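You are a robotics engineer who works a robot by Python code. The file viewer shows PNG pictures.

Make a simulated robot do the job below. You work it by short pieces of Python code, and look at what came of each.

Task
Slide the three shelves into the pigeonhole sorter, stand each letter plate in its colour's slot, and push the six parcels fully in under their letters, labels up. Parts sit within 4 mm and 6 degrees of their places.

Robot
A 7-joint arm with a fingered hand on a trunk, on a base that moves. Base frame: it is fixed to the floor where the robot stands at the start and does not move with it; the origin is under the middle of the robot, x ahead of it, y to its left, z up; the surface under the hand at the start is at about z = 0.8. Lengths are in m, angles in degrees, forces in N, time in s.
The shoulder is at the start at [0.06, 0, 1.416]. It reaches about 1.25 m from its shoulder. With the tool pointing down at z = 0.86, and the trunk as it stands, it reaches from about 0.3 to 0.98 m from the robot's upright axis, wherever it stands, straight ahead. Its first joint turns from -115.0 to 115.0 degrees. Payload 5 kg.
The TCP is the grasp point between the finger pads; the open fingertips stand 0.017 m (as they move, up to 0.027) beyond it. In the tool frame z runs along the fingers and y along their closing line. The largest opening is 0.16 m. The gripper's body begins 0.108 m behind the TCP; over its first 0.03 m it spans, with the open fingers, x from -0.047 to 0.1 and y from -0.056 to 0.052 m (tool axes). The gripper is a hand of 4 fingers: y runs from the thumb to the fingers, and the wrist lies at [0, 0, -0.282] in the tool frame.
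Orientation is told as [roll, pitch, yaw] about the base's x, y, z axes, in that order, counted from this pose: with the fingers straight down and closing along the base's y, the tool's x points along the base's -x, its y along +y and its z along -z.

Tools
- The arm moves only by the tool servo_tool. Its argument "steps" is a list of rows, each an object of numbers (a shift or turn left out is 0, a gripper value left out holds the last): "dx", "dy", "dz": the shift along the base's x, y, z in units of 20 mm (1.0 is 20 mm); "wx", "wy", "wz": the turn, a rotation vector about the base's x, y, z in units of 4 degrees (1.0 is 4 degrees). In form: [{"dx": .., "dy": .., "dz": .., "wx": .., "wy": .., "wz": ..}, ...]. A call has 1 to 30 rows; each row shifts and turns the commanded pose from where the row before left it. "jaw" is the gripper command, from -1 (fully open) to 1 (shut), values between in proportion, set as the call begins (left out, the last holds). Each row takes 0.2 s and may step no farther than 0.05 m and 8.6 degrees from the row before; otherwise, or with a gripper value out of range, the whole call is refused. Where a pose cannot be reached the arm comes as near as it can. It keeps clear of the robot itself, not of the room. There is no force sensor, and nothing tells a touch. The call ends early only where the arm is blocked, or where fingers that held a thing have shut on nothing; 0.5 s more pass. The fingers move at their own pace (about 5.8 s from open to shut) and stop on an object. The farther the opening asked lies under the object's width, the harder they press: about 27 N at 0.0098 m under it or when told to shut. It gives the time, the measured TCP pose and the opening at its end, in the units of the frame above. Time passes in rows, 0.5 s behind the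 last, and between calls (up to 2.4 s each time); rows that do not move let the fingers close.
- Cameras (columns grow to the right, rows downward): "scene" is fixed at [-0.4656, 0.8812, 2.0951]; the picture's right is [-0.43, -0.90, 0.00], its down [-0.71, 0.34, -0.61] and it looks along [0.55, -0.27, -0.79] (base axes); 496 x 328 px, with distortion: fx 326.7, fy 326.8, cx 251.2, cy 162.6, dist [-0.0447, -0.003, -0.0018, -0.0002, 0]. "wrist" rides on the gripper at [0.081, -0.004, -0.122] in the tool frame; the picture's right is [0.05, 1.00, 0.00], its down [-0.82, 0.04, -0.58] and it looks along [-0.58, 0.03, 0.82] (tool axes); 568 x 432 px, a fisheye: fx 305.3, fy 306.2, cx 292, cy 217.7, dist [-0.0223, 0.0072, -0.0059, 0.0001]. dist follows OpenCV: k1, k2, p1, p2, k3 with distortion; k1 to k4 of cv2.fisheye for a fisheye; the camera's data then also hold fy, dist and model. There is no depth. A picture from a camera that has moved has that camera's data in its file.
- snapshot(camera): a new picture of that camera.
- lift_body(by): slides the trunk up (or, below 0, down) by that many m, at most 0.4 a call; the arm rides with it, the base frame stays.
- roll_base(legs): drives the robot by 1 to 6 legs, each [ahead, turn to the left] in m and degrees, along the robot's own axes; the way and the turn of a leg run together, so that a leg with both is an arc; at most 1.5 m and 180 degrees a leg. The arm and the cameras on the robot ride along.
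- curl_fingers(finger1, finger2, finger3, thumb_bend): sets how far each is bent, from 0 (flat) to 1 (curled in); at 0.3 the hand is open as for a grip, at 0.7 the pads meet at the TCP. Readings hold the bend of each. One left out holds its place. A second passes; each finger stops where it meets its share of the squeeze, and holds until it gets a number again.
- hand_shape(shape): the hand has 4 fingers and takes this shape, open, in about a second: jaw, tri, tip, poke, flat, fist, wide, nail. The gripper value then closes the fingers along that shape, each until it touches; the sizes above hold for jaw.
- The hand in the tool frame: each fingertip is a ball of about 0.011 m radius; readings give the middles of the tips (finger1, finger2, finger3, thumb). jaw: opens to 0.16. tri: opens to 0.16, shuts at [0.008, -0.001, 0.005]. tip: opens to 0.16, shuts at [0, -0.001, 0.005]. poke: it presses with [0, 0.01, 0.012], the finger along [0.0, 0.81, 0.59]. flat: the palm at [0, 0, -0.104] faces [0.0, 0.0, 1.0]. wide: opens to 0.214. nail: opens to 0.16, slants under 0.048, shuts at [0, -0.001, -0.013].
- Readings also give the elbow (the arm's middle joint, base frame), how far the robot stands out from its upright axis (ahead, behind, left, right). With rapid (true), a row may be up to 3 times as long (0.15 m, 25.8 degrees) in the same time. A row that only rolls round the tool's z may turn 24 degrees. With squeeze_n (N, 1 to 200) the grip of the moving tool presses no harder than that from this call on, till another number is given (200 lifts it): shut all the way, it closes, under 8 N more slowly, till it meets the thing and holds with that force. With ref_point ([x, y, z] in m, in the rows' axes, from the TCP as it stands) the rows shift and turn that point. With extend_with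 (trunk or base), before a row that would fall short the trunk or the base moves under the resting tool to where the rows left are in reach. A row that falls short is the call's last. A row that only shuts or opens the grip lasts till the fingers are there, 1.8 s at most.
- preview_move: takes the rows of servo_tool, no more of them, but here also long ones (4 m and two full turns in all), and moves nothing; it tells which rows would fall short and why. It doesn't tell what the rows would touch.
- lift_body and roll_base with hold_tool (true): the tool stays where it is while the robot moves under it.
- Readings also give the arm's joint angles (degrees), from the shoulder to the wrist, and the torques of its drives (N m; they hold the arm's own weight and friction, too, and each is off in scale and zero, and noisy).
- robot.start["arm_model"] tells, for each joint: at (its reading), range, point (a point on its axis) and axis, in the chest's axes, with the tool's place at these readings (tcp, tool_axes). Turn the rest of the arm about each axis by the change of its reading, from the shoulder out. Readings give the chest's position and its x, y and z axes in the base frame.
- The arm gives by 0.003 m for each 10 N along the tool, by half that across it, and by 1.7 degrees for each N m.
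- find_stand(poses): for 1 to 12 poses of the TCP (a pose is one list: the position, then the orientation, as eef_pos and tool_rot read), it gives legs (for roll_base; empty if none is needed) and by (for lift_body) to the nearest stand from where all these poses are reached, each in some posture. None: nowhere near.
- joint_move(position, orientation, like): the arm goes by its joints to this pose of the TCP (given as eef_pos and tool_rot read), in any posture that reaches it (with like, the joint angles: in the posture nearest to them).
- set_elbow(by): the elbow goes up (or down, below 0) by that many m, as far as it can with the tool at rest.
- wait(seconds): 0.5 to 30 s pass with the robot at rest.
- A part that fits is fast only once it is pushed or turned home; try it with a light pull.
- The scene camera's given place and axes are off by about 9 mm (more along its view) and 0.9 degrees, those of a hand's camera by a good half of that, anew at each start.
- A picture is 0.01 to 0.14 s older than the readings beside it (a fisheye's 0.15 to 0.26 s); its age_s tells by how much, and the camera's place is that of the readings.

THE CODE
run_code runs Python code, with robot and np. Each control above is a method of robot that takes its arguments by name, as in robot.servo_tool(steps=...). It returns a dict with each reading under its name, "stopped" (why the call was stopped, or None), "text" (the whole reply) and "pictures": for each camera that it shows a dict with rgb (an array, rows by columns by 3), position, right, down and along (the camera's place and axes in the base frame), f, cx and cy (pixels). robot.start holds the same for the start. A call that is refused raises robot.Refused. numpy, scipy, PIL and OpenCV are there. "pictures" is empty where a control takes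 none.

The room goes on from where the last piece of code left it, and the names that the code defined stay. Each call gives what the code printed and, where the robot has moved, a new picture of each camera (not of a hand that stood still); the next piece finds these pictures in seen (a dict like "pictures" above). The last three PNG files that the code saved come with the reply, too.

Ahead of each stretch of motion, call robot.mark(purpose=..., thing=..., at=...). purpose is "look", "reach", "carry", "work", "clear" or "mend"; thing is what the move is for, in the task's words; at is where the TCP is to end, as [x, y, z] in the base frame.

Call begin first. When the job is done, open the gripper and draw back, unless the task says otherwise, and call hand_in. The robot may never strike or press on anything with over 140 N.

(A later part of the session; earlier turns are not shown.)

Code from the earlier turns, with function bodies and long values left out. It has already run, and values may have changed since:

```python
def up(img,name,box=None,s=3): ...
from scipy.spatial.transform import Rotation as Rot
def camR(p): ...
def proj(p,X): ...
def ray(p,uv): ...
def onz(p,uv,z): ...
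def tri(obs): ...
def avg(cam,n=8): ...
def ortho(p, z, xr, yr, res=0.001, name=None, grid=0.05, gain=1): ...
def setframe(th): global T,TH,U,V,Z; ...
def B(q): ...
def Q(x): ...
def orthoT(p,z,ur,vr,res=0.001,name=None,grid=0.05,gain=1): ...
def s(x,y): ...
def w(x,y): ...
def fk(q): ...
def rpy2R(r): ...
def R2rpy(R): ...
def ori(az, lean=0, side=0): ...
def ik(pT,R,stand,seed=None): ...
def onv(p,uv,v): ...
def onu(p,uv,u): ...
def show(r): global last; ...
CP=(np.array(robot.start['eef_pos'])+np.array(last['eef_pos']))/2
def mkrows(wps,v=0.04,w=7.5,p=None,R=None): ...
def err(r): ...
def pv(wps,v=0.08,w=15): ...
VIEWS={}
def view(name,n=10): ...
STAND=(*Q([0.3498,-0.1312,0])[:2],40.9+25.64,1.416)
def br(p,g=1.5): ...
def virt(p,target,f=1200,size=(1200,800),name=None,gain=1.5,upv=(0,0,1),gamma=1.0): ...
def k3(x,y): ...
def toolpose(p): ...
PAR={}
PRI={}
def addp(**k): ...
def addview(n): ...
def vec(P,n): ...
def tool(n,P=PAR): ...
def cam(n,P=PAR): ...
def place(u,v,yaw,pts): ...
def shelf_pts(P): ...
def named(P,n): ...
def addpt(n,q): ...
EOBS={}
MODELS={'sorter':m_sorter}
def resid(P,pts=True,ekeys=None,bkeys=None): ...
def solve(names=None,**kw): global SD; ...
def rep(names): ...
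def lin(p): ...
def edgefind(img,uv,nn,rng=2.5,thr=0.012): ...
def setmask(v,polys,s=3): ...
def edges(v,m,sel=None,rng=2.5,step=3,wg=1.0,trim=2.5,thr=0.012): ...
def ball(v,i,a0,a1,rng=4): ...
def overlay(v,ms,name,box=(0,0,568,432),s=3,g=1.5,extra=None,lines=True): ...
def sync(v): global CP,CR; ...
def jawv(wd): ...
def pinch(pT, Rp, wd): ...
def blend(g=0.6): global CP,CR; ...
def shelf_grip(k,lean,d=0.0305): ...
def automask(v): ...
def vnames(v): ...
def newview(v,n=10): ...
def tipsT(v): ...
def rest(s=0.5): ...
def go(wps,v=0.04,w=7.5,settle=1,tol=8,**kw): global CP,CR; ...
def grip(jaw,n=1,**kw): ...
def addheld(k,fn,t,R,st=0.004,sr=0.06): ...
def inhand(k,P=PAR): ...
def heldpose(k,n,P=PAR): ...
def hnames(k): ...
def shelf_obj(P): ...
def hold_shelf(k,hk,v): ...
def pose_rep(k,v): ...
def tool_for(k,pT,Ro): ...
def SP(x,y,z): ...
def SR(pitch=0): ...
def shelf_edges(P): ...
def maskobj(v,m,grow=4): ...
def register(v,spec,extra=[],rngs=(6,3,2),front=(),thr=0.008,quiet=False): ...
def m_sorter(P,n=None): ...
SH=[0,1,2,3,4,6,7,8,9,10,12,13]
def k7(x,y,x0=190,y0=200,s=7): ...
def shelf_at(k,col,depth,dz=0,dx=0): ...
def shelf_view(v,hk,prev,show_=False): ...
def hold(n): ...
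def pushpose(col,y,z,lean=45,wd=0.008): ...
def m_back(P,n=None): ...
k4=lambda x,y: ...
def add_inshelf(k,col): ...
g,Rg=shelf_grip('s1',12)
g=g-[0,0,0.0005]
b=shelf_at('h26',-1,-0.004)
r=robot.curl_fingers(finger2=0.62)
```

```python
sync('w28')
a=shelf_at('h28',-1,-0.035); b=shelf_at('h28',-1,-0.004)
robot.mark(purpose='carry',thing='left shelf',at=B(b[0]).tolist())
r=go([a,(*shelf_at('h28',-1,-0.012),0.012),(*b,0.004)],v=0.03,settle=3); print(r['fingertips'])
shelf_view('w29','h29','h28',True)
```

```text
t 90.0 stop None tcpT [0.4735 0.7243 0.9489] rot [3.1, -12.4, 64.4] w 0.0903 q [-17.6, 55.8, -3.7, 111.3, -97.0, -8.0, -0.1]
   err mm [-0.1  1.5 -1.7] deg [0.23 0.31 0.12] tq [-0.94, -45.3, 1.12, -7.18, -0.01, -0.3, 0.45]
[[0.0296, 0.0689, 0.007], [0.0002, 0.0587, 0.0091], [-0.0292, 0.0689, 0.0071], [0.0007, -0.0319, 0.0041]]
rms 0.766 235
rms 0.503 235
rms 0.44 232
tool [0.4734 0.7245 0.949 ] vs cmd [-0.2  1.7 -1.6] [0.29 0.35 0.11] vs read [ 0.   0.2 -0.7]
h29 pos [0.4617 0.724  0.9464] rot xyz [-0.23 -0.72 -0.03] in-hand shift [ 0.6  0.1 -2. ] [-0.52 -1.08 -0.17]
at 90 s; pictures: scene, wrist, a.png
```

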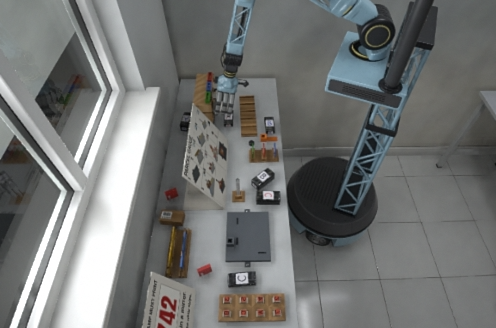

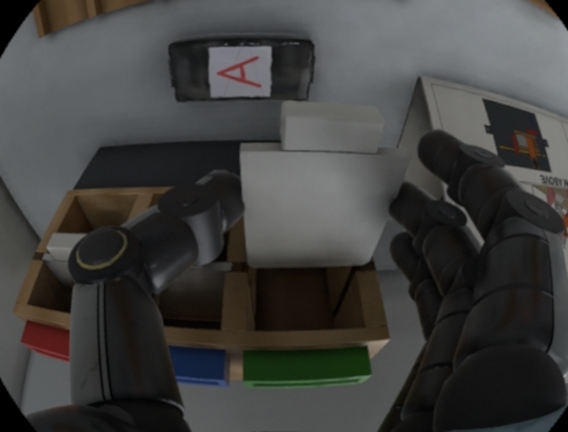

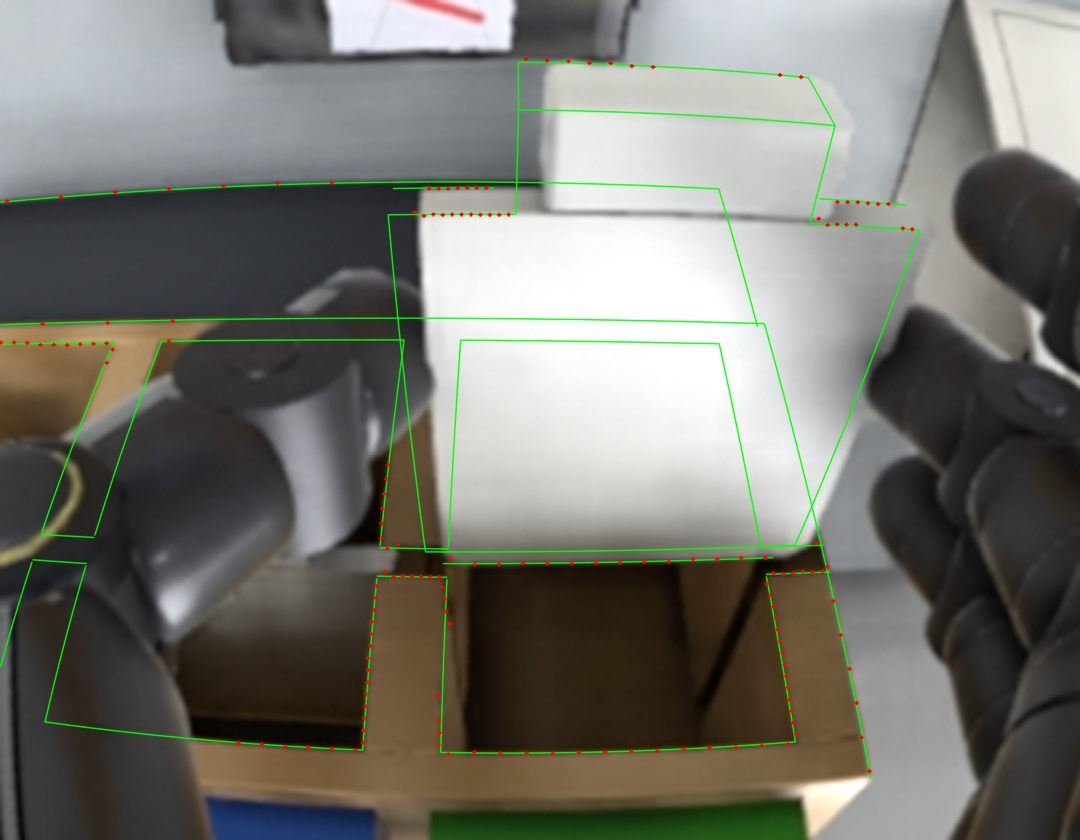

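```python
def shelf_view(v,hk,prev,show_=False,new=True):
    if new: newview(v,12)
    addheld(hk,shelf_obj,*inhand(prev),st=0.003,sr=0.03)
    for rg in (12,8,4):
        edges(v,hk,sel=[0,1,2,6,7,8,9,10],rng=rg,thr=0.008); solve(hnames(hk),pts=False,ekeys=[(v,hk)],bkeys=[])
    register(v,{hk:SH,'sorter':None},hnames(hk),front=[hk],rngs=(4,2.5,2)); pose_rep(hk,v)
    if show_: overlay(v,[hk,'sorter'],'a.png',(100,80,460,360),3,g=2.2)
shelf_view('w29','h29','h28',False,new=False)
r=rest(0.5); print(r['fingertips'])
shelf_view('w30','h30','h29',True)
```

```text
rms 0.621 65
rms 0.812 64
rms 0.826 66
rms 0.694 285
rms 0.518 282
rms 0.449 278
tool [0.4734 0.7245 0.949 ] vs cmd [-0.2  1.7 -1.6] [0.3  0.35 0.11] vs read [ 0.   0.2 -0.7]
h29 pos [0.4584 0.7246 0.9455] rot xyz [ 0.18 -0.8   0.05] in-hand shift [ 0.1  3.4 -0.9] [-0.11 -1.15 -0.07]
t 90.5 stop None tcpT [0.4735 0.7244 0.949 ] rot [3.1, -12.5, 64.4] w 0.0903 q [-17.6, 55.8, -3.7, 111.3, -96.9, -8.0, -0.2]
[[0.0296, 0.0689, 0.007], [0.0002, 0.0587, 0.0091], [-0.0292, 0.0689, 0.0071], [0.0007, -0.0319, 0.0041]]
rms 1.726 67
rms 0.846 65
rms 0.85 66
rms 0.69 279
rms 0.509 280
rms 0.456 278
tool [0.4734 0.7245 0.9494] vs cmd [-0.2  1.7 -1.2] [0.36 0.36 0.1 ] vs read [ 0.   0.1 -0.4]
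h30 pos [0.4584 0.7246 0.9459] rot xyz [ 0.21 -0.75  0.04] in-hand shift [ 0.   0.  -0.1] [-0.03  0.04 -0.01]
at 91 s; pictures: scene, wrist, a.png
```

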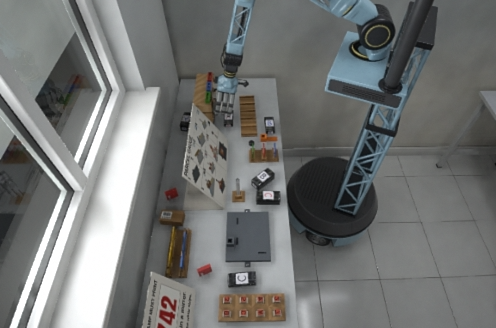

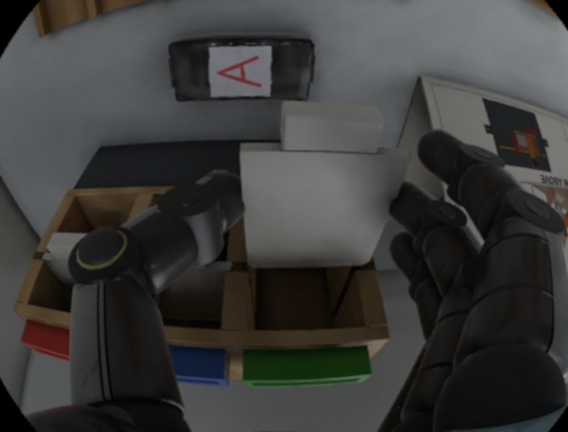

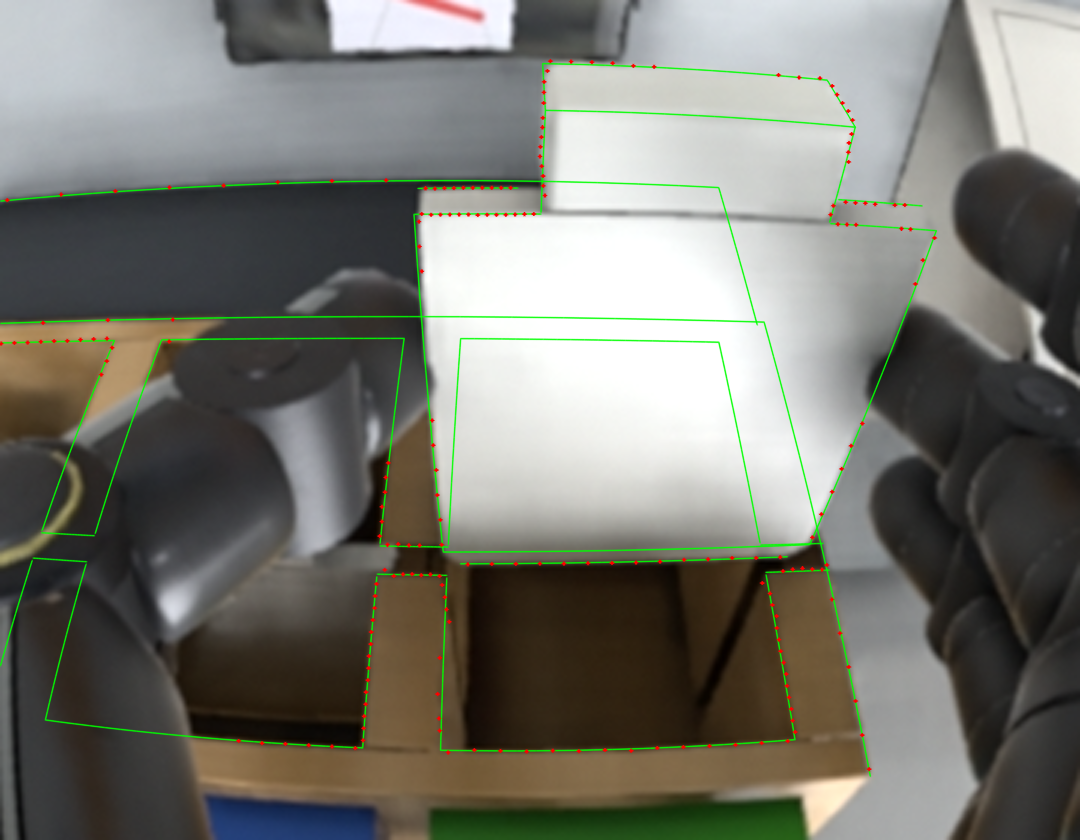

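```python
sync('w30')
robot.mark(purpose='work',thing='left shelf',at=B(shelf_at('h30',-1,0.032)[0]).tolist())
r=go([shelf_at('h30',-1,-0.001)],v=0.003,settle=3); print(r['fingertips'])
shelf_view('w31','h31','h30')
```

```text
t 91.6 stop None tcpT [0.4773 0.7255 0.9481] rot [3.7, -12.4, 64.3] w 0.0903 q [-17.7, 56.0, -4.6, 110.9, -98.0, -9.2, 0.8]
   err mm [ 0.2 -0.8 -1.2] deg [ 0.09 -0.21  0.07] tq [-2.17, -46.22, 0.15, -6.16, -0.06, -0.38, 0.53]
[[0.0296, 0.0689, 0.007], [0.0002, 0.0587, 0.0091], [-0.0292, 0.0689, 0.0071], [0.0007, -0.0319, 0.0041]]
rms 1.733 68
rms 0.945 67
rms 0.918 68
rms 0.698 283
rms 0.518 284
rms 0.443 282
tool [0.4768 0.7265 0.9489] vs cmd [-0.3  0.3 -0.4] [ 0.17 -0.22  0.01] vs read [-0.1  0.4 -0.2]
h31 pos [0.4617 0.7266 0.9455] rot xyz [ 0.19 -0.23  0.02] in-hand shift [-0.  -0.   0.1] [ 0.02 -0.01 -0.01]
at 92 s; pictures: scene, wrist
```

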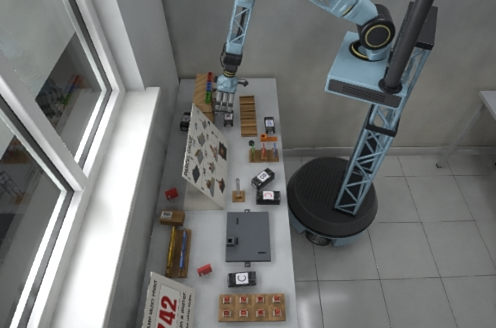

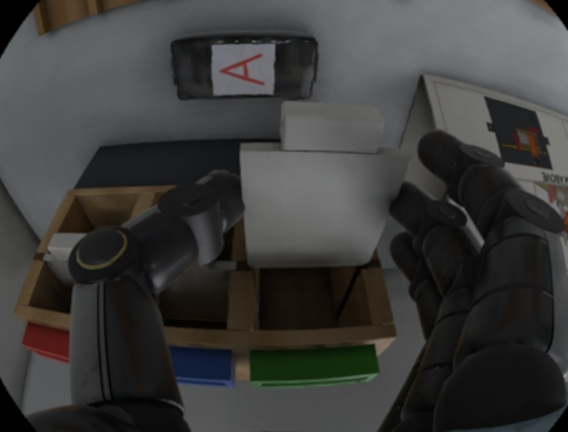

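```python
sync('w31')
r=go([shelf_at('h31',-1,0.022,dz=-0.0002)],v=0.004,settle=3); print(r['fingertips'])
shelf_view('w32','h32','h31')
```

```text
t 93.9 stop None tcpT [0.4764 0.7484 0.9507] rot [3.8, -12.0, 64.5] w 0.0932 q [-23.7, 57.4, -11.5, 107.3, -105.0, -15.1, 11.4]
   err mm [-0.7 -0.8  1.5] deg [-0.29 -0.13  0.28] tq [-1.49, -45.35, -3.61, -8.39, 0.32, 0.59, 0.35]
[[0.0296, 0.0689, 0.007], [0.0003, 0.057, 0.0081], [-0.0296, 0.0693, 0.0066], [-0.0003, -0.0345, 0.0039]]
rms 2.876 75
rms 1.315 73
rms 0.719 70
rms 0.742 286
rms 0.438 286
rms 0.411 283
tool [0.4753 0.7484 0.9504] vs cmd [-1.8 -0.8  1.3] [-0.27 -0.19  0.27] vs read [-0.6 -0.1 -0.4]
h32 pos [0.4631 0.7489 0.9463] rot xyz [-1.54  0.01  0.83] in-hand shift [-0.2 -2.9  0.6] [-1.27  0.19  0.54]
at 94 s; pictures: scene, wrist
```

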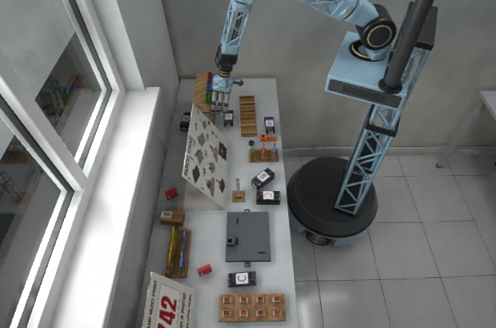

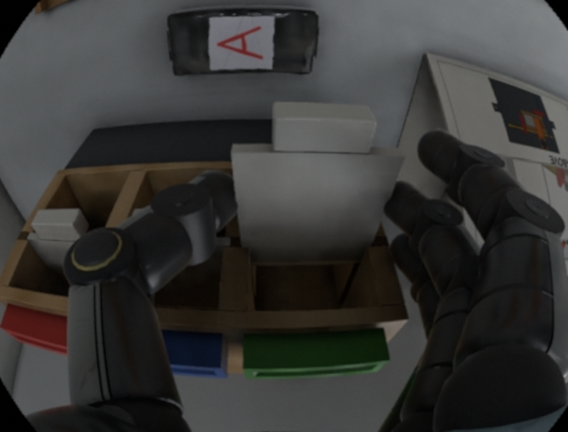

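```python
sync('w32')
robot.mark(purpose='reach',thing="left shelf's handle",at=B(pushpose(-1,-0.097,0.935)[0]).tolist())
r=robot.curl_fingers(finger2=0.41,thumb_bend=0.53); show(r); print(r['fingertips'],r['bend'])
tp=np.array(r['fingertips']); assert tp[1,1]-tp[3,1]>0.103
a=pushpose(-1,-0.079,PAR['zg']-0.003,32)
r=go([(a[0]+[0.011,0,0],a[1])],v=0.015,settle=0)
r=go([pushpose(-1,-0.097,0.935)],v=0.005,settle=8,jaw=jawv(0.008)); print(r['fingertips'],r['shape'])
```

```text
t 95.3 stop None tcpT [0.4768 0.7483 0.9502] rot [4.1, -11.8, 64.2] w 0.101 q [-23.6, 57.5, -11.6, 107.2, -105.1, -15.4, 11.7]
[[0.0296, 0.0689, 0.007], [-0.0002, 0.0674, 0.0081], [-0.0296, 0.0693, 0.0066], [0.0006, -0.0438, 0.0038]] [0.41, 0.42, 0.41, 0.55]
t 97.5 stop None tcpT [0.4736 0.7011 0.9454] rot [0.5, -32.2, 63.8] w 0.1042 q [-36.6, 61.9, -23.8, 124.7, -26.3, -41.5, -56.7]
   err mm [ 0.9  1.1 -1.4] deg [ 0.2   0.42 -0.31] tq [-2.85, -40.97, -5.46, -3.96, 0.14, -1.23, 0.3]
t 100.6 stop None tcpT [0.4647 0.6808 0.9375] rot [0.9, -44.8, 63.5] w 0.0075 q [-39.2, 69.3, -23.8, 129.8, -12.5, -63.6, -63.2]
   err mm [ 3.  -0.3 -1. ] deg [-0.2   0.64 -0.24] tq [-1.34, -40.35, -3.9, 0.44, 0.41, -1.58, 0.56]
[[0.0305, 0.1247, -0.0151], [-0.0001, 0.0156, 0.0071], [-0.03, 0.1211, -0.0116], [-0.0002, -0.016, 0.0038]] tip
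at 101 s; pictures: scene, wrist
```

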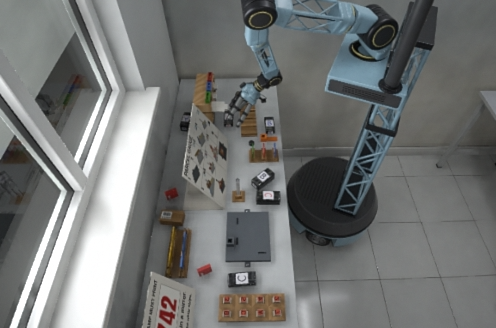

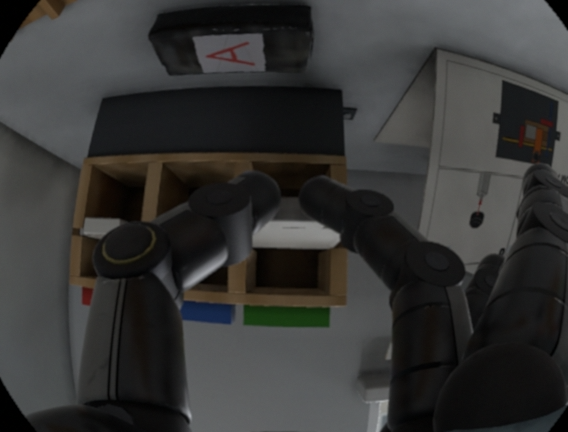

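```python
newview('w33'); register('w33',{'sorter':None}); print(tipsT('w33'))
zz=onv(cam('w33'),[(289,197),(289,220)],0.7035); print(zz)
assert 0.925<zz[0,2]<0.932
sync('w33')
e=pushpose(-1,-0.0235,0.9425)
robot.mark(purpose='work',thing='left shelf',at=B(e[0]).tolist())
r=go([pushpose(-1,-0.091,0.936),pushpose(-1,-0.069,0.940),pushpose(-1,-0.031,0.9425),(*e,0.004)],v=0.008,settle=2,tol=12); print(r['fingertips'])
newview('w34'); register('w34',{'sorter':None}); print(tipsT('w34'))
```

```text
rms 0.903 210
rms 0.505 210
rms 0.398 209
tool [0.4641 0.6804 0.9383] vs cmd [ 2.4 -0.7 -0.2] [-0.11  0.55 -0.27] vs read [ 0.1  0.3 -0. ]
[[0.3391 0.6486 0.9287]
 [0.4484 0.6855 0.9335]
 [0.3433 0.6939 0.9689]
 [0.48   0.6831 0.9356]]
[[0.4636 0.7035 0.9286]
 [0.4633 0.7035 0.9412]]
t 103.3 stop None tcpT [0.4628 0.7476 0.9446] rot [-0.1, -44.5, 64.0] w 0.0081 q [-39.2, 67.3, -24.2, 122.1, -14.4, -53.7, -61.3]
   err mm [ 1.1 -7.  -1.4] deg [-0.5  -0.07 -0.45] tq [-3.52, -50.36, -3.81, -13.12, 1.45, -4.68, 0.32]
[[0.0305, 0.1247, -0.0151], [-0.0001, 0.0156, 0.0071], [-0.03, 0.1188, -0.0098], [0.0003, -0.0145, 0.0031]]
rms 0.891 255
rms 0.458 249
rms 0.402 250
tool [0.4633 0.7485 0.9446] vs cmd [ 1.6 -6.1 -1.5] [-0.41 -0.08 -0.43] vs read [ 0.8  0.7 -0.2]
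[[0.3383 0.717  0.9337]
 [0.4477 0.7536 0.9396]
 [0.3445 0.7638 0.9724]
 [0.4778 0.7503 0.9422]]
at 103 s; pictures: scene, wrist
```

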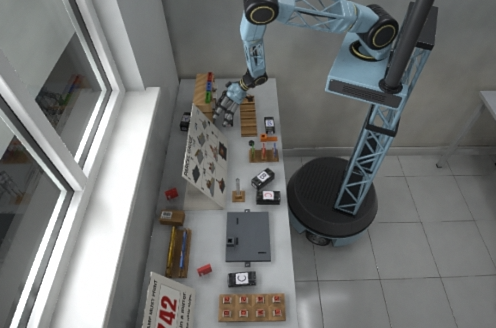

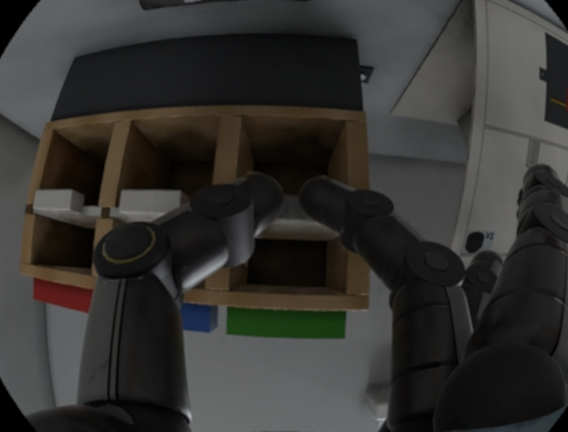

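```python
k6=lambda x,y:k7(x,y,230,200,6)
c25=cam('w25'); c4=cam('w4'); c6=cam('w6'); c5=cam('w5')
up(br(VIEWS['w6'],1.8),'a.png',(260,250,400,350),8)
vp0=virt(cam('w0'),(0.55,0.82,1.01),2500,(1400,600),'b.png',1.8,upv=(0,1,0))
vp29=virt(cam('w29'),(0.49,0.80,1.01),900,(1400,400),'c.png',2.2)
```

```text
at 103 s; pictures: a.png, b.png, c.png
```

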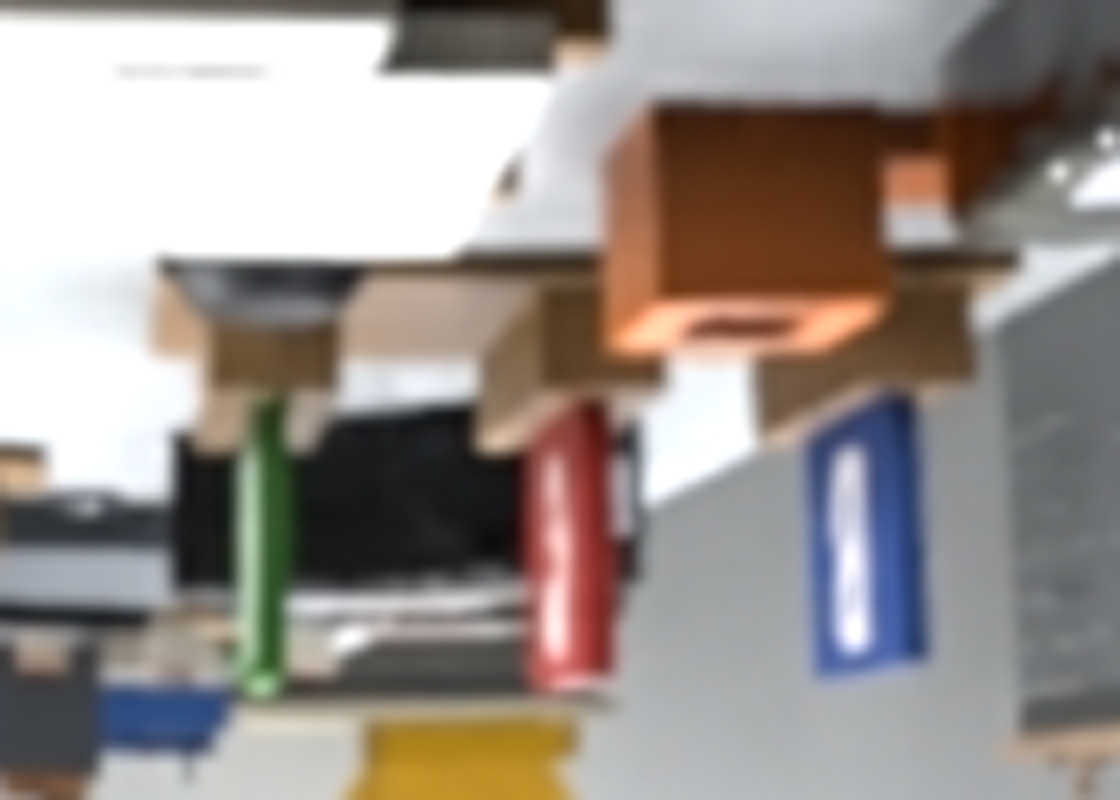

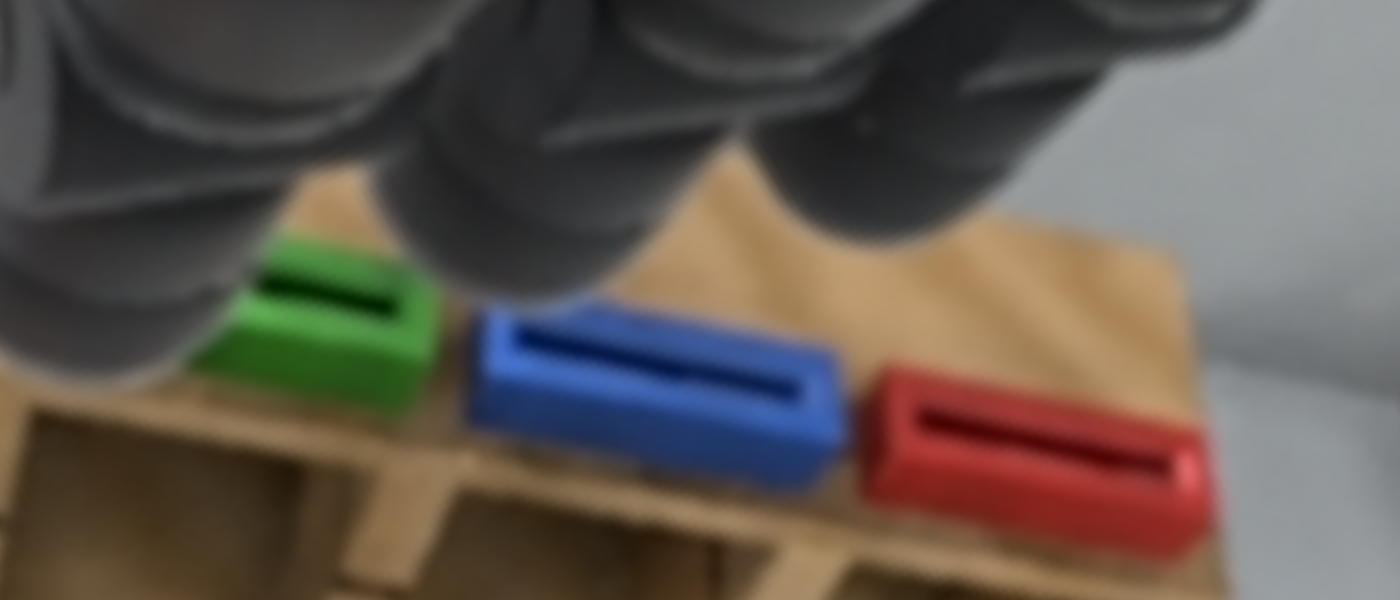

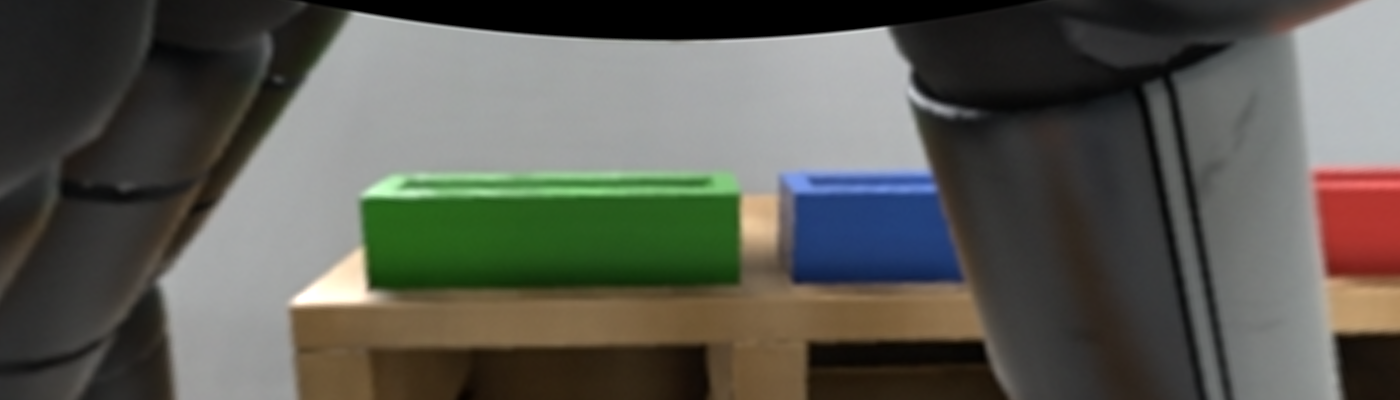

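```python
k8=lambda x,y:k7(x,y,260,250,8)
for n,a,b in [('g near top',k6(445,938),k8(268,672)),('r near top',k6(802,922),k8(592,675)),('b near top',k6(1128,897),k8(908,662)),('b far top back',k6(1000,998),k8(817,682)),('r far',k6(712,1022),k8(533,692)),('gh near top back',k6(372,630),k8(212,390)),('gh near top front',k6(512,630),k8(337,390)),('gh far top back',k6(352,795),k8(195,452))]:
    X,e=tri([(c25,a),(c6,b)]); print(n,Q(X),e)
print(Q(onz(vp29,[(368,289),(742,286),(793,284)],PAR['zr'])))
for n,a,b in [('g front right top',(425,366),(742,195)),('b front left top',(485,372),(792,195)),('g back right top',(440,282),(736,171)),('g slot right',(398,303),(712,181)),('b slot left',(517,338),(810,181))]:
    X,e=tri([(vp0,a),(vp29,b)]); print(n,Q(X),e)
print('roof back',Q(onz(vp0,[(1180,256),(1000,218)],PAR['zr'])))
```

```text
g near top [0.2666 0.5765 0.8701] [array([-0.3, -0. ]), array([0.2, 0. ])]
r near top [0.2745 0.5236 0.8715] [array([-0.2, -0.1]), array([0.2, 0.1])]
b near top [0.2734 0.4679 0.8717] [array([-0.2, -0.1]), array([0.1, 0.1])]
b far top back [0.2158 0.4669 0.872 ] [array([0.2, 0.1]), array([-0.2, -0.1])]
r far [0.2152 0.5227 0.8719] [array([0.1, 0. ]), array([-0.1, -0. ])]
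gh near top back [0.2792 0.5874 0.8239] [array([0.2, 0. ]), array([-0.2, -0. ])]
gh near top front [0.2799 0.5664 0.8238] [array([-0.4, -0. ]), array([0.3, 0. ])]
gh far top back [0.2121 0.5864 0.8253] [array([-0., -0.]), array([0., 0.])]
[[0.4271 0.7894 0.9957]
 [0.4974 0.7881 0.9957]
 [0.5073 0.7889 0.9957]]
g front right top [0.4967 0.7879 1.0134] [array([3.1, 0.5]), array([-3.1,  0.4])]
b front left top [0.5071 0.7895 1.013 ] [array([-1.4, -0.3]), array([ 1.4, -0.1])]
g back right top [0.4975 0.8072 1.0145] [array([1.2, 0.2]), array([-1.1,  0.2])]
g slot right [0.4912 0.8011 1.0135] [array([6.6, 0.9]), array([-6. ,  0.9])]
b slot left [0.5122 0.7981 1.0141] [array([-2.8, -0.7]), array([ 2.7, -0.3])]
roof back [[0.6694 0.8749 0.9957]
 [0.6249 0.874  0.9957]]
at 103 s; pictures: none, as the robot has not moved
```

```python
def rect(x0,x1,y0,y1,z): return [[(x0,y0,z),(x1,y0,z)],[(x1,y0,z),(x1,y1,z)],[(x1,y1,z),(x0,y1,z)],[(x0,y1,z),(x0,y0,z)]]  # front,right,back,left
def boxE(x0,x1,y0,y1,z0,z1): return rect(x0,x1,y0,y1,z1)+[[(x,y,z0),(x,y,z1)] for x,y in ((x0,y0),(x1,y0),(x1,y1),(x0,y1))]+rect(x0,x1,y0,y1,z0)
def boxvis(E,v,sil=False):
    # visible edges of a box given as boxE in the base frame
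    c=cam(v)['position']; ctr=E.reshape(-1,3).mean(0)
    faces={'top':[0,1,2,3],'bot':[8,9,10,11],'f':[0,4,5,8],'r':[1,5,6,9],'b':[2,6,7,10],'l':[3,7,4,11]}
    cnt=np.zeros(12)
    for f_,ix in faces.items():
        fc=E[ix].reshape(-1,3).mean(0)
        if (fc-ctr)@(c-fc)>0: cnt[ix]+=1
    return [i for i in range(12) if (cnt[i]==1 if sil else cnt[i]>0)]
addp(hv=(0.017,.005),hL=(0.035,.003),hW=(0.0095,.003),hz=(1.014,.005),oL=(0.0295,.003),oW=(0.0035,.002))
for k,col in (('Hg',-1),('Hb',0),('Hr',1)):
    MODELS[k]=lambda P,n,col=col: place(P['su'],P['sv'],P['sy'],np.array(boxE(-P['hL'],P['hL'],-P['hW'],P['hW'],P['zr'],P['hz'])+rect(-P['oL'],P['oL'],-P['oW'],P['oW'],P['hz']))+[col*P['pit'],P['hv'],0])
addp(bk=(0.093,0.005))
MODELS['roof']=lambda P,n: place(P['su'],P['sv'],P['sy'],rect(-P['hw'],P['hw'],0,P['bk'],P['zr']))
addp(lW=(0.029,.003),lT=(0.003,.001),lH=(0.066,0.003),lz=(0.872,0.005),qu=(0.2455,.01),qv=(0.522,.01),qy=(0.01,.05),qp=(0.055,.003),qz=(0.824,.003))
for k,j in (('g',1),('r',0),('b',-1)):
    MODELS['Q'+k]=lambda P,n,j=j: place(P['qu'],P['qv'],P['qy'],np.array(boxE(-P['hL'],P['hL'],-P['hW'],P['hW'],P['qz']-(P['hz']-P['zr']),P['qz']))+[0,j*P['qp'],0])
    MODELS['P'+k]=lambda P,n,j=j: place(P['qu'],P['qv'],P['qy'],np.array(boxE(-P['lW'],P['lW'],-P['lT'],P['lT'],P['qz'],P['lz']))+[0,j*P['qp'],0])
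for rg in (3,2):
    ek=[]
    for v in ('w24','w25','w27'):
        for k in 'grb':
            edges(v,'P'+k,sel=[i for i in boxvis(MODELS['P'+k](PAR,v),v,True) if i<8],rng=rg,trim=1.5,step=2); ek.append((v,'P'+k))
            edges(v,'Q'+k,sel=[1,2,5,6,7,9],rng=rg,trim=2); ek.append((v,'Q'+k))
    for v in ('w4','w6'):
        for k in 'grb':
            edges(v,'P'+k,sel=[i for i in boxvis(MODELS['P'+k](PAR,v),v,True) if i<8],rng=rg,trim=1.5,step=2); ek.append((v,'P'+k))
    for v in ('w2','w8','w15','w19','w22','w29','w32'):
        for k in ('Hg','Hb','Hr'):
            edges(v,k,sel=boxvis(MODELS[k](PAR,v)[:12],v,True),rng=rg); ek.append((v,k))
    for k in ('Hg','Hb','Hr'): edges('w0',k,sel=[2,8,12,14],rng=1.5); ek.append(('w0',k))
    edges('w0','roof',sel=[1,2],rng=2); ek.append(('w0','roof'))
    nm=['hv','hL','hW','hz','oW','zr','bk','lW','lT','lz','qu','qv','qy','qp','qz']
    solve(nm,pts=False,ekeys=ek,bkeys=[])
rep(nm)
print(last['joint angles'],last['chest position'],Q(last['elbow']))
for h in (1.416,1.25,1.6):
  st=STAND[:3]+(h,); print(h)
  for az,ln in ((0,0),(0,15),(180,20)):
    for n,p_ in [('pick g',(0.245,0.577,0.865)),('pick b',(0.245,0.467,0.865)),('put g',(0.462,0.798,1.056)),('put r',(0.622,0.798,1.056))]:
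        sd=np.array([-20,60,0,100,0,20,0]) if az==0 else np.array([-20,60,0,100,-120,-20,-80])
        print('  ',az,ln,n,*ik(p_,ori(az,ln),st,seed=sd))
```

```text
rms 0.746 1410
rms 0.533 1391
hv 0.0178(0.1); hL 0.0348(0.1); hW 0.0109(0.1); hz 1.0131(0.1); oW 0.0027(0.3); zr 0.9958(0.1); bk 0.0931(1.7); lW 0.0271(0.4); lT 0.0026(0.1); lz 0.8721(0.3); qu 0.2442(1.0); qv 0.5210(0.3); qy 0.0204(2.6); qp 0.0550(0.2); qz 0.8231(0.5)
[-39.2, 67.3, -24.2, 122.1, -14.4, -53.7, -61.3] [0.3521, -0.1329, 1.4174] [0.2858 0.5525 1.575 ]
1.416
   0 0 pick g [-40.  63.   0. 117. -14.   1.  31.] 0.0 [0.26 0.53 1.61]
   0 0 pick b [-45.  63.  -0. 129.   0. -12.  22.] 0.0 [0.22 0.52 1.61]
   0 0 put g [-18.  51.   0.  94.  -0.  34.  -5.] 0.0 [0.43 0.5  1.69]
   0 0 put r [ -6.  54.  -0.  88.  -0.  38. -18.] 0.0 [0.53 0.5  1.68]
   0 15 pick g [-48.  64.   0. 112. -55.  17.  79.] 0.0 [0.2  0.51 1.59]
   0 15 pick b [-54.  64.  -0. 125. -93.  13. 125.] 0.0 [0.16 0.49 1.6 ]
   0 15 put g [-24.  52.  -0.  95. -26.  36.  22.] 0.0 [0.39 0.51 1.69]
   0 15 put r [-11.  53.  -0.  92. -26.  35.  10.] 0.0 [0.49 0.5  1.68]
   180 20 pick g [-30.  65.   0. 118. -77. -20. -97.] 0.0 [0.34 0.55 1.59]
   180 20 pick b [ -28.   66.    3.  131.  -44.  -25. -133.] 0.0 [0.35 0.56 1.58]
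   180 20 put g [ -13.   54.   -3.   91. -148.  -44.  -38.] 0.0 [0.48 0.51 1.67]
   180 20 put r [  -0.   58.   -2.   81. -154.  -52.  -42.] 0.0 [0.57 0.5  1.64]
1.25
   0 0 pick g [-41.  43.   0. 125.  -0.  12.  17.] 0.0 [0.29 0.44 1.59]
   0 0 pick b [-44.  40.   1. 139. -23.   2.  45.] 0.0 [0.27 0.42 1.61]
   0 0 put g [-18.  38.   0.  94.  -0.  48.  -5.] 0.0 [0.43 0.43 1.62]
   0 0 put r [ -6.  41.  -0.  88.  -0.  51. -18.] 0.0 [0.51 0.43 1.6 ]
   0 15 pick g [-48.  45.   0. 121. -35.  25.  57.] 0.0 [0.24 0.44 1.57]
   0 15 pick b [-53.  42.   2. 134. -51.  18.  80.] 0.0 [0.22 0.41 1.59]
   0 15 put g [-24.  39.  -0.  95. -20.  49.  14.] 0.0 [0.39 0.43 1.61]
   0 15 put r [-11.  40.  -0.  92. -20.  47.   2.] 0.0 [0.47 0.43 1.6 ]
   180 20 pick g [ -30.   44.    0.  127. -107.  -21.  -65.] 0.0 [0.35 0.46 1.58]
   180 20 pick b [-32.  42.   0. 141. -73. -21. -99.] 0.0 [0.34 0.45 1.59]
   180 20 put g [ -11.   41.   -0.   92. -156.  -55.  -28.] 0.0 [0.48 0.44 1.6 ]
   180 20 put r [  -2.   46.   -5.   82. -155.  -64.  -38.] 0.0 [0.54 0.45 1.57]
1.6
   0 0 pick g [-41.  84.  -0. 100.   0.  -4.  17.] 0.0 [0.25 0.57 1.61]
   0 0 pick b [-45.  85.  -0. 112.   0. -17.  22.] 0.0 [0.21 0.55 1.6 ]
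   0 0 put g [-18.  69.   0.  86.  -0.  25.  -5.] 0.0 [0.44 0.57 1.74]
   0 0 put r [ -6.  71.  -0.  80.  -0.  29. -18.] 0.0 [0.54 0.55 1.72]
   0 15 pick g [-50.  85.  -2.  96. -64.  13.  90.] 0.0 [0.18 0.54 1.6 ]
   0 15 pick b [-66.  87. -11. 107.   7.  -4.  34.] 0.0 [0.06 0.46 1.59]
   0 15 put g [-24.  70.  -0.  86. -33.  28.  31.] 0.0 [0.39 0.57 1.73]
   0 15 put r [-14.  71.  -5.  83. -25.  25.  12.] 0.0 [0.48 0.57 1.72]
   180 20 pick g [ -29.   86.    0.  101.  -67.  -21. -108.] 0.0 [0.34 0.59 1.59]
   180 20 pick b [ -32.   88.    0.  112.  -43.  -30. -133.] 0.0 [0.32 0.58 1.58]
   180 20 put g [ -15.   72.   -6.   82. -136.  -38.  -48.] 0.0 [0.47 0.57 1.71]
   180 20 put r [  -1.   75.   -4.   72. -149.  -46.  -48.] 0.0 [0.59 0.54 1.68]
at 103 s; pictures: none, as the robot has not moved
```

```python
def intool(v,uv,x):
    p=cam(v); t,R=tool(v); d=ray(p,uv)@R; o=R.T@(p['position']-t); return o+d*((x-o[0])/d[:,0])[:,None]
print('closed thumb',VIEWS['w13']['tips'][3],intool('w13',[k7(528,430,90,90,4),k7(158,620,90,90,4)],0.015))
print('closed f2',VIEWS['w13']['tips'][1],intool('w13',[k7(1120,445,90,90,4),k7(1388,683,90,90,4)],0.012))
print('65 thumb',VIEWS['w4']['tips'][3],intool('w4',[k3(487,597),k3(252,760)],0.015))
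print('65 f2',VIEWS['w4']['tips'][1],intool('w4',[k3(1274,625),k3(1438,818)],0.012))
print('open thumb',intool('w2',[k3(294,590),k3(257,758)],0.015))
print('open f1',intool('w2',[k3(1500,478),k3(1592,622)],0.042))
print('splay f1',intool('w3',[k3(1620,520),k3(1650,645)],0.042))
print('disc',intool('w13',[k7(400,450,90,90,4),k7(655,425,90,90,4),k7(15,660,90,90,4),k7(325,610,90,90,4)],0.013))
print('disc f',intool('w13',[k7(1025,445,90,90,4),k7(1217,465,90,90,4),k7(1262,690,90,90,4),k7(1500,700,90,90,4)],0.011))
```

```text
closed thumb [ 0.     -0.0146  0.0036] [[ 0.015  -0.0262 -0.0189]
 [ 0.015  -0.0525 -0.0496]]
closed f2 [0.0001 0.0133 0.0064] [[ 0.012   0.0334 -0.0122]
 [ 0.012   0.0505 -0.0483]]
65 thumb [ 0.    -0.045  0.004] [[ 0.015  -0.0505 -0.0212]
 [ 0.015  -0.0687 -0.0558]]
65 f2 [0.     0.0427 0.006 ] [[ 0.012   0.0579 -0.0154]
 [ 0.012   0.066  -0.0548]]
open thumb [[ 0.015  -0.0834 -0.0204]
 [ 0.015  -0.0682 -0.0554]]
open f1 [[ 0.042   0.0826 -0.0229]
 [ 0.042   0.0703 -0.0587]]
splay f1 [[ 0.042   0.1021 -0.0301]
 [ 0.042   0.0772 -0.0621]]
disc [[ 0.013  -0.0393 -0.02  ]
 [ 0.013  -0.0144 -0.0139]
 [ 0.013  -0.0662 -0.054 ]
 [ 0.013  -0.0391 -0.0446]]
disc f [[ 0.011   0.0234 -0.0115]
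 [ 0.011   0.0442 -0.0135]
 [ 0.011   0.0387 -0.048 ]
 [ 0.011   0.0625 -0.0497]]
at 103 s; pictures: none, as the robot has not moved
```

```python
def hand_spheres(wd,spare='splay'):
    S=[]; ws=[0.004,0.065,0.16]; I=lambda ys:np.interp(wd,ws,ys)
    def chain(pts,rs,name):
        for (a,ra),(b,rb) in zip(zip(pts,rs),list(zip(pts,rs))[1:]):
            for s_ in np.linspace(0,1,5): S.append((np.array(a)*(1-s_)+np.array(b)*s_,ra*(1-s_)+rb*s_,name))
    chain([(0,-0.013-wd/2,0.004),(0,-I([.027,.0505,.083]),-0.02),(0,-I([.0525,.0687,.0687]),I([-.05,-.056,-.056])),(0,-0.038,-0.11)],[.013,.0138,.0155,.0155],'thumb')
    f2=lambda x:[(x,0.011+wd/2,0.006),(x,I([.0335,.058,.083]),I([-.012,-.015,-.023])),(x,I([.0505,.066,.07]),I([-.048,-.055,-.059])),(x,0.042,-0.11)]
    rs=[.011,.0115,.0125,.013]; chain(f2(0),rs,'f2')
    for x,n in ((0.03,'f1'),(-0.03,'f3')):
        sp=spare if isinstance(spare,str) else spare[0 if x>0 else 1]
        if sp in('splay','both'): chain([(x,.125,-.0146),(x,.103,-.031),(x,.077,-.062),(x,.042,-.11)],rs,n)
        if sp in('hold','both'): chain([(x,.098,.004),(x,.087,-.024),(x,.072,-.06),(x,.042,-.11)],rs,n)
        if sp=='jaw': chain(f2(x),rs,n)
    for x in np.linspace(-.04,.04,5):
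        for y in np.linspace(-.047,.047,5):
            for z in (-.114,-.135,-.157): S.append((np.array([x,y,z]),.01,'palm'))
    for y in (-.025,0,.025):
        for z in (-.118,-.145):
            for x in (.065,.09): S.append((np.array([x,y,z]),.01,'cam'))
    for z in np.linspace(-.18,-.24,3): S.append((np.array([0,0,z]),.04,'wrist'))
    S.append((np.array([0,0,-.282]),.055,'wrist'))
    return np.array([s_[0] for s_ in S]),np.array([s_[1] for s_ in S]),[s_[2] for s_ in S]
OB={}
def ob(n,c,h,yaw=0,R=None): OB[n]=(np.array(c,float),np.array(h,float),Rot.from_euler('z',yaw,degrees=True).as_matrix() if R is None else R)
ob('table',(0,0.73,0.78),(0.88,0.305,0.02)); ob('wallR',(0.99,0.5,1),(0.1,2,2)); ob('wallB',(0,1.128,1),(2,0.1,2)); ob('sill',(-0.35,1.01,1.17),(0.66,0.04,0.03))
ob('sorter',(0.5418,0.8283,0.898),(0.1265,0.0467,0.098)); ob('holders',(0.5418,0.7994,1.005),(0.115,0.011,0.009))
for c_ in (-1,0,1): ob('tab%d'%c_,(0.5418+c_*0.0798,0.774,0.9415),(0.02,0.008,0.007))
ob('board',(0.1475,0.787,0.932),(0.2025,0.003,0.155),R=Rot.from_euler('x',-29.8,degrees=True).as_matrix())
ob('rack',(0.539,0.604,0.809),(0.154,0.044,0.009),1.4); ob('orange',(0.36,0.519,0.816),(0.016,0.016,0.016)); ob('orange2',(0.36,0.477,0.81),(0.013,0.028,0.01)); ob('knob',(0.325,0.576,0.81),(0.015,0.015,0.01))
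ob('post',(0.003,0.65,0.87),(0.012,0.012,0.07)); ob('postfoot',(0.003,0.65,0.812),(0.03,0.03,0.012)); ob('gauge',(-0.195,0.605,0.808),(0.115,0.092,0.008)); ob('gaugesock',(-0.225,0.678,0.82),(0.02,0.02,0.02)); ob('typecase',(-0.49,0.588,0.815),(0.05,0.125,0.015))
ob('stand',(0.2442,0.521,0.812),(0.04,0.072,0.012),1.2)
for k,j in (('g',1),('r',0),('b',-1)): ob('plate'+k,(0.2442,0.521+j*0.055,0.84),(0.028,0.003,0.032),1.2)
ob('Ared',(0.505,0.707,0.814),(0.053,0.025,0.014)); ob('Bblue',(0.454,0.483,0.814),(0.053,0.025,0.014),3)
ob('Bblack',(0.095,0.533,0.814),(0.053,0.025,0.014),-48); ob('Cred',(-0.012,0.512,0.814),(0.053,0.025,0.014),90); ob('Cblack',(-0.385,0.625,0.814),(0.053,0.025,0.014),94)
def clear1(pT,R,wd,spare,skip=(),obj=None):
    P_,r_,nm=hand_spheres(wd,spare)
    if obj is not None: P_=np.r_[P_,obj]; r_=np.r_[r_,np.zeros(len(obj))]; nm=nm+['obj']*len(obj)
    X=np.asarray(pT)+Q(P_@R.T); out={}
    for n,(c,h,Ro) in OB.items():
        if n in skip: continue
        q=np.abs((X-c)@Ro)-h; d=np.linalg.norm(np.maximum(q,0),axis=1)+np.minimum(q.max(1),0)-r_
        i=d.argmin(); out[n]=(d[i],nm[i])
    return out
def clear(wps,wd,spare='both',skip=(),obj=None,lim=0.025,p=None,R=None):
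    _,poses=mkrows([w_[:2] for w_ in wps],0.006,2,p,R); best={}
    for j,(p_,R_) in enumerate(poses):
        for n,(d,part) in clear1(Q(p_),R_,wd,spare,skip,obj).items():
            if n not in best or d<best[n][0]: best[n]=(d,part,round((j+1)/len(poses),2))
    print('clear:',', '.join('%s %.0f(%s@%s)'%(n,1000*b[0],b[1],b[2]) for n,b in sorted(best.items(),key=lambda x:x[1][0]) if b[0]<lim))
    return min(b[0] for b in best.values())
def clearat(pT,R,wd,spare='both',skip=(),obj=None,lim=0.025):
    return clear([(pT,R)],wd,spare,skip,obj,lim,B(pT),R)
def plate_grip(j): return pinch(Q(place(PAR['qu'],PAR['qv'],PAR['qy'],(0,j*PAR['qp'],PAR['lz']-0.014))),ori(np.degrees(PAR['qy']),0),0.0055)
g,Rg=plate_grip(1)
path=[(Q(CP)+[0,-0.03,0],None,0.015),((0.42,0.64,0.95),ori(72,34)),(g+[0,0,0.075],Rg),(g+[0,0,0.04],Rg,0.015)]
clear(path+[(g,Rg)],0.018,skip=['tab-1'])
```

```text
clear: plateg 6(thumb@0.97), plater 6(thumb@1.0), sorter 17(thumb@0.01), board 18(f3@0.01), stand 21(thumb@1.0)
at 103 s; pictures: none, as the robot has not moved
```

```python
robot.mark(purpose='reach',thing='green letter plate',at=B(g).tolist())
r=go(path,v=0.035,settle=3,jaw=jawv(0.019)); print(r['fingertips'],Q(r['elbow']))
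newview('w35')
def pspec(v,ks):
    s_={}
    for k in ks: s_['P'+k]=[i for i in boxvis(MODELS['P'+k](PAR,v),v,True) if i<8]
    for k in 'grb': s_['Q'+k]=boxvis(MODELS['Q'+k](PAR,v),v)
    return s_
overlay('w35',['Pg','Pr','Pb','Qg','Qr','Qb'],'a.png',(60,0,500,330),3,g=1.8)
```

```text
t 107.8 stop None tcpT [0.2422 0.5772 0.9007] rot [4.0, -0.2, -24.3] w 0.0179 q [-40.4, 58.3, 1.6, 121.3, 38.4, -4.3, -22.1]
   err mm [-0.9  1.3 -2.4] deg [ 0.13 -0.2   0.17] tq [-1.67, -42.96, 2.36, -2.75, -0.18, -0.47, 0.5]
[[0.0305, 0.1247, -0.0151], [0.0, 0.0202, 0.0074], [-0.03, 0.1188, -0.0098], [0.0003, -0.0234, 0.0041]] [0.2667 0.5169 1.6447]
at 108 s; pictures: scene, wrist, a.png
```

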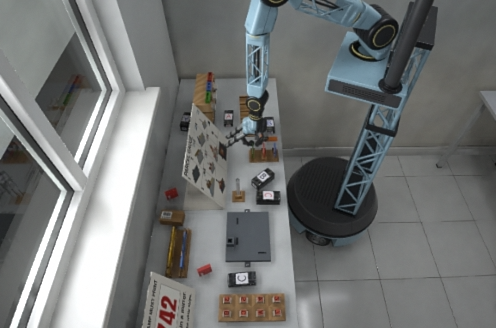

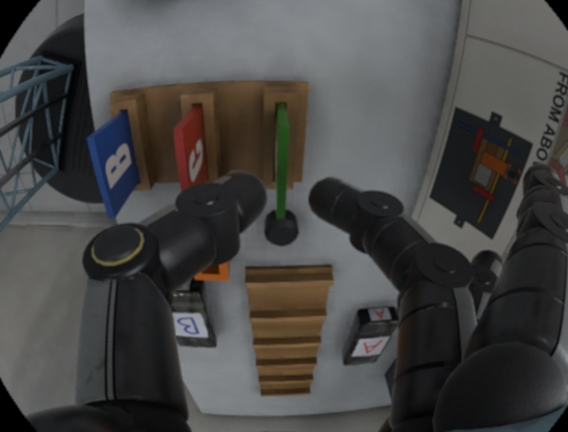

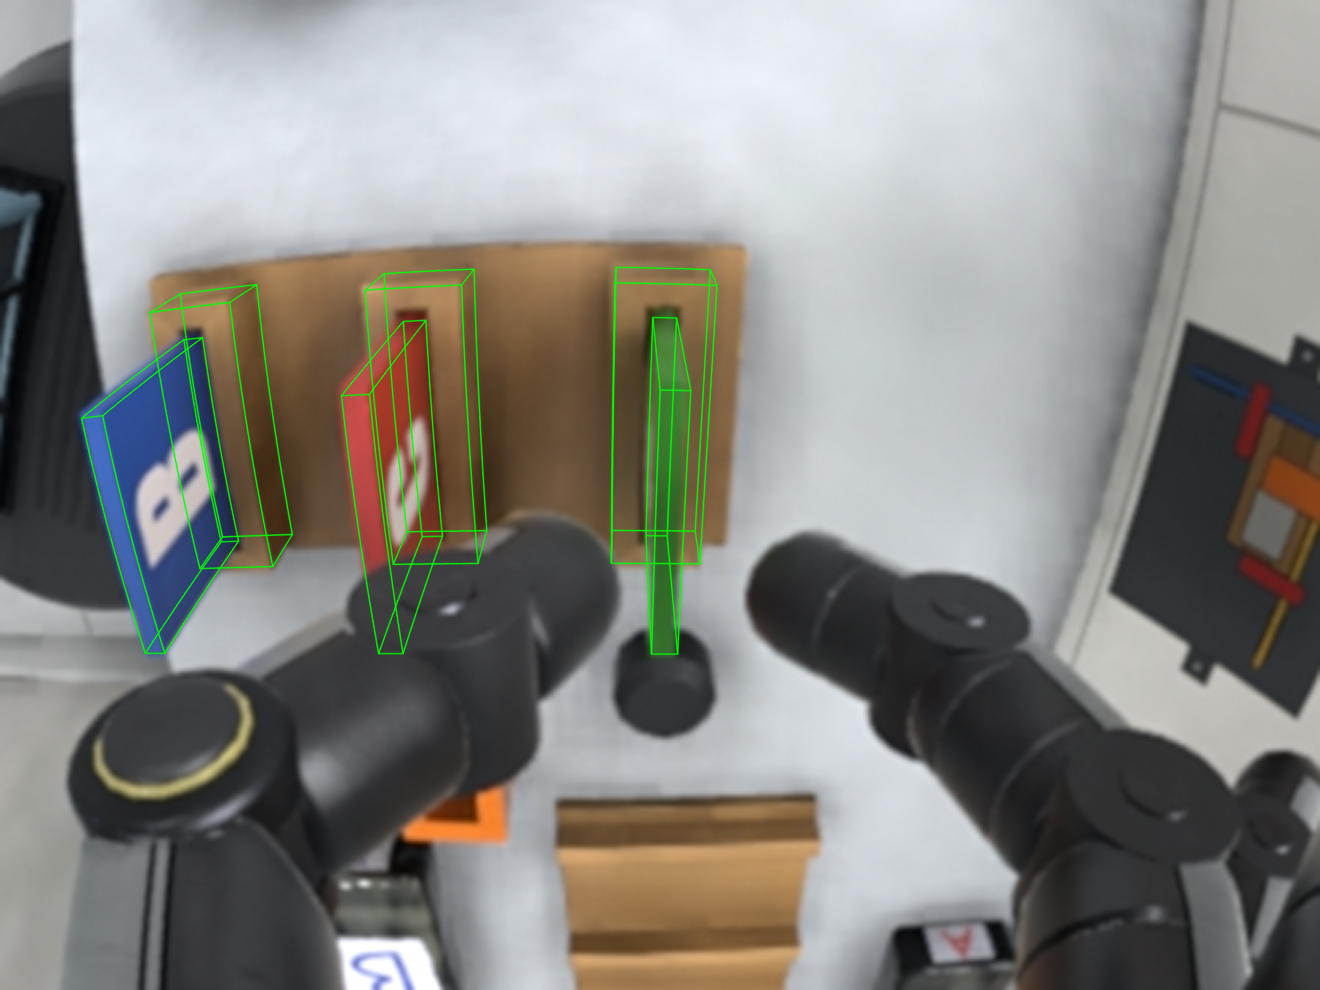

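```python
sp=pspec('w35','grb')
for rg in (2.5,2):
    for m,sel in sp.items(): edges('w35',m,sel=sel,rng=rg)
    solve(['lW','lT','lz','qu','qv','qy','qp','qz']+vnames('w35'),pts=False,ekeys=[k for k in EOBS if k[1][0] in 'PQ'],bkeys=[])
rep(['lW','lT','lz','qu','qv','qy','qp','qz']+vnames('w35')); print(tipsT('w35'))
sync('w35'); g,Rg=plate_grip(1)
r=go([(g+[0,0,0.025],Rg),(g,Rg)],v=0.009,settle=2)
assert np.abs(err(r)[0]).max()<3
r=grip(1.0,1,squeeze_n=12)
```

```text
rms 0.605 890
rms 0.573 888
lW 0.0278(0.2); lT 0.0025(0.1); lz 0.8722(0.2); qu 0.2442(0.4); qv 0.5210(0.1); qy 0.0248(1.5); qp 0.0549(0.1); qz 0.8231(0.2); w35t0 0.0008(0.4); w35t1 -0.0002(0.2); w35t2 -0.0004(0.3); w35r0 -0.0003(1.1); w35r1 -0.0007(1.1); w35r2 -0.0009(1.1)
[[0.2094 0.7001 0.9253]
 [0.2424 0.5982 0.8957]
 [0.2701 0.696  0.9199]
 [0.2432 0.5545 0.8959]]
t 109.5 stop None tcpT [0.2418 0.5757 0.863 ] rot [3.7, 0.2, -24.2] w 0.0179 q [-38.0, 62.9, 3.8, 119.0, 36.9, -7.0, -22.0]
   err mm [-1.  -0.1 -0.2] deg [-0.18  0.2   0.02] tq [-2.69, -42.49, 3.46, -1.48, -0.07, -0.26, 0.47]
t 111.0 stop None tcpT [0.2418 0.5756 0.8631] rot [3.9, 0.2, -24.2] w 0.0008 q [-38.0, 62.9, 3.8, 119.0, 36.9, -7.1, -22.1]
   tips [[0.0298, 0.1129, -0.0055], [-0.0005, 0.0083, 0.0063], [-0.0301, 0.11, -0.0024], [0.0002, -0.0129, 0.0037]]
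at 111 s; pictures: scene, wrist
```

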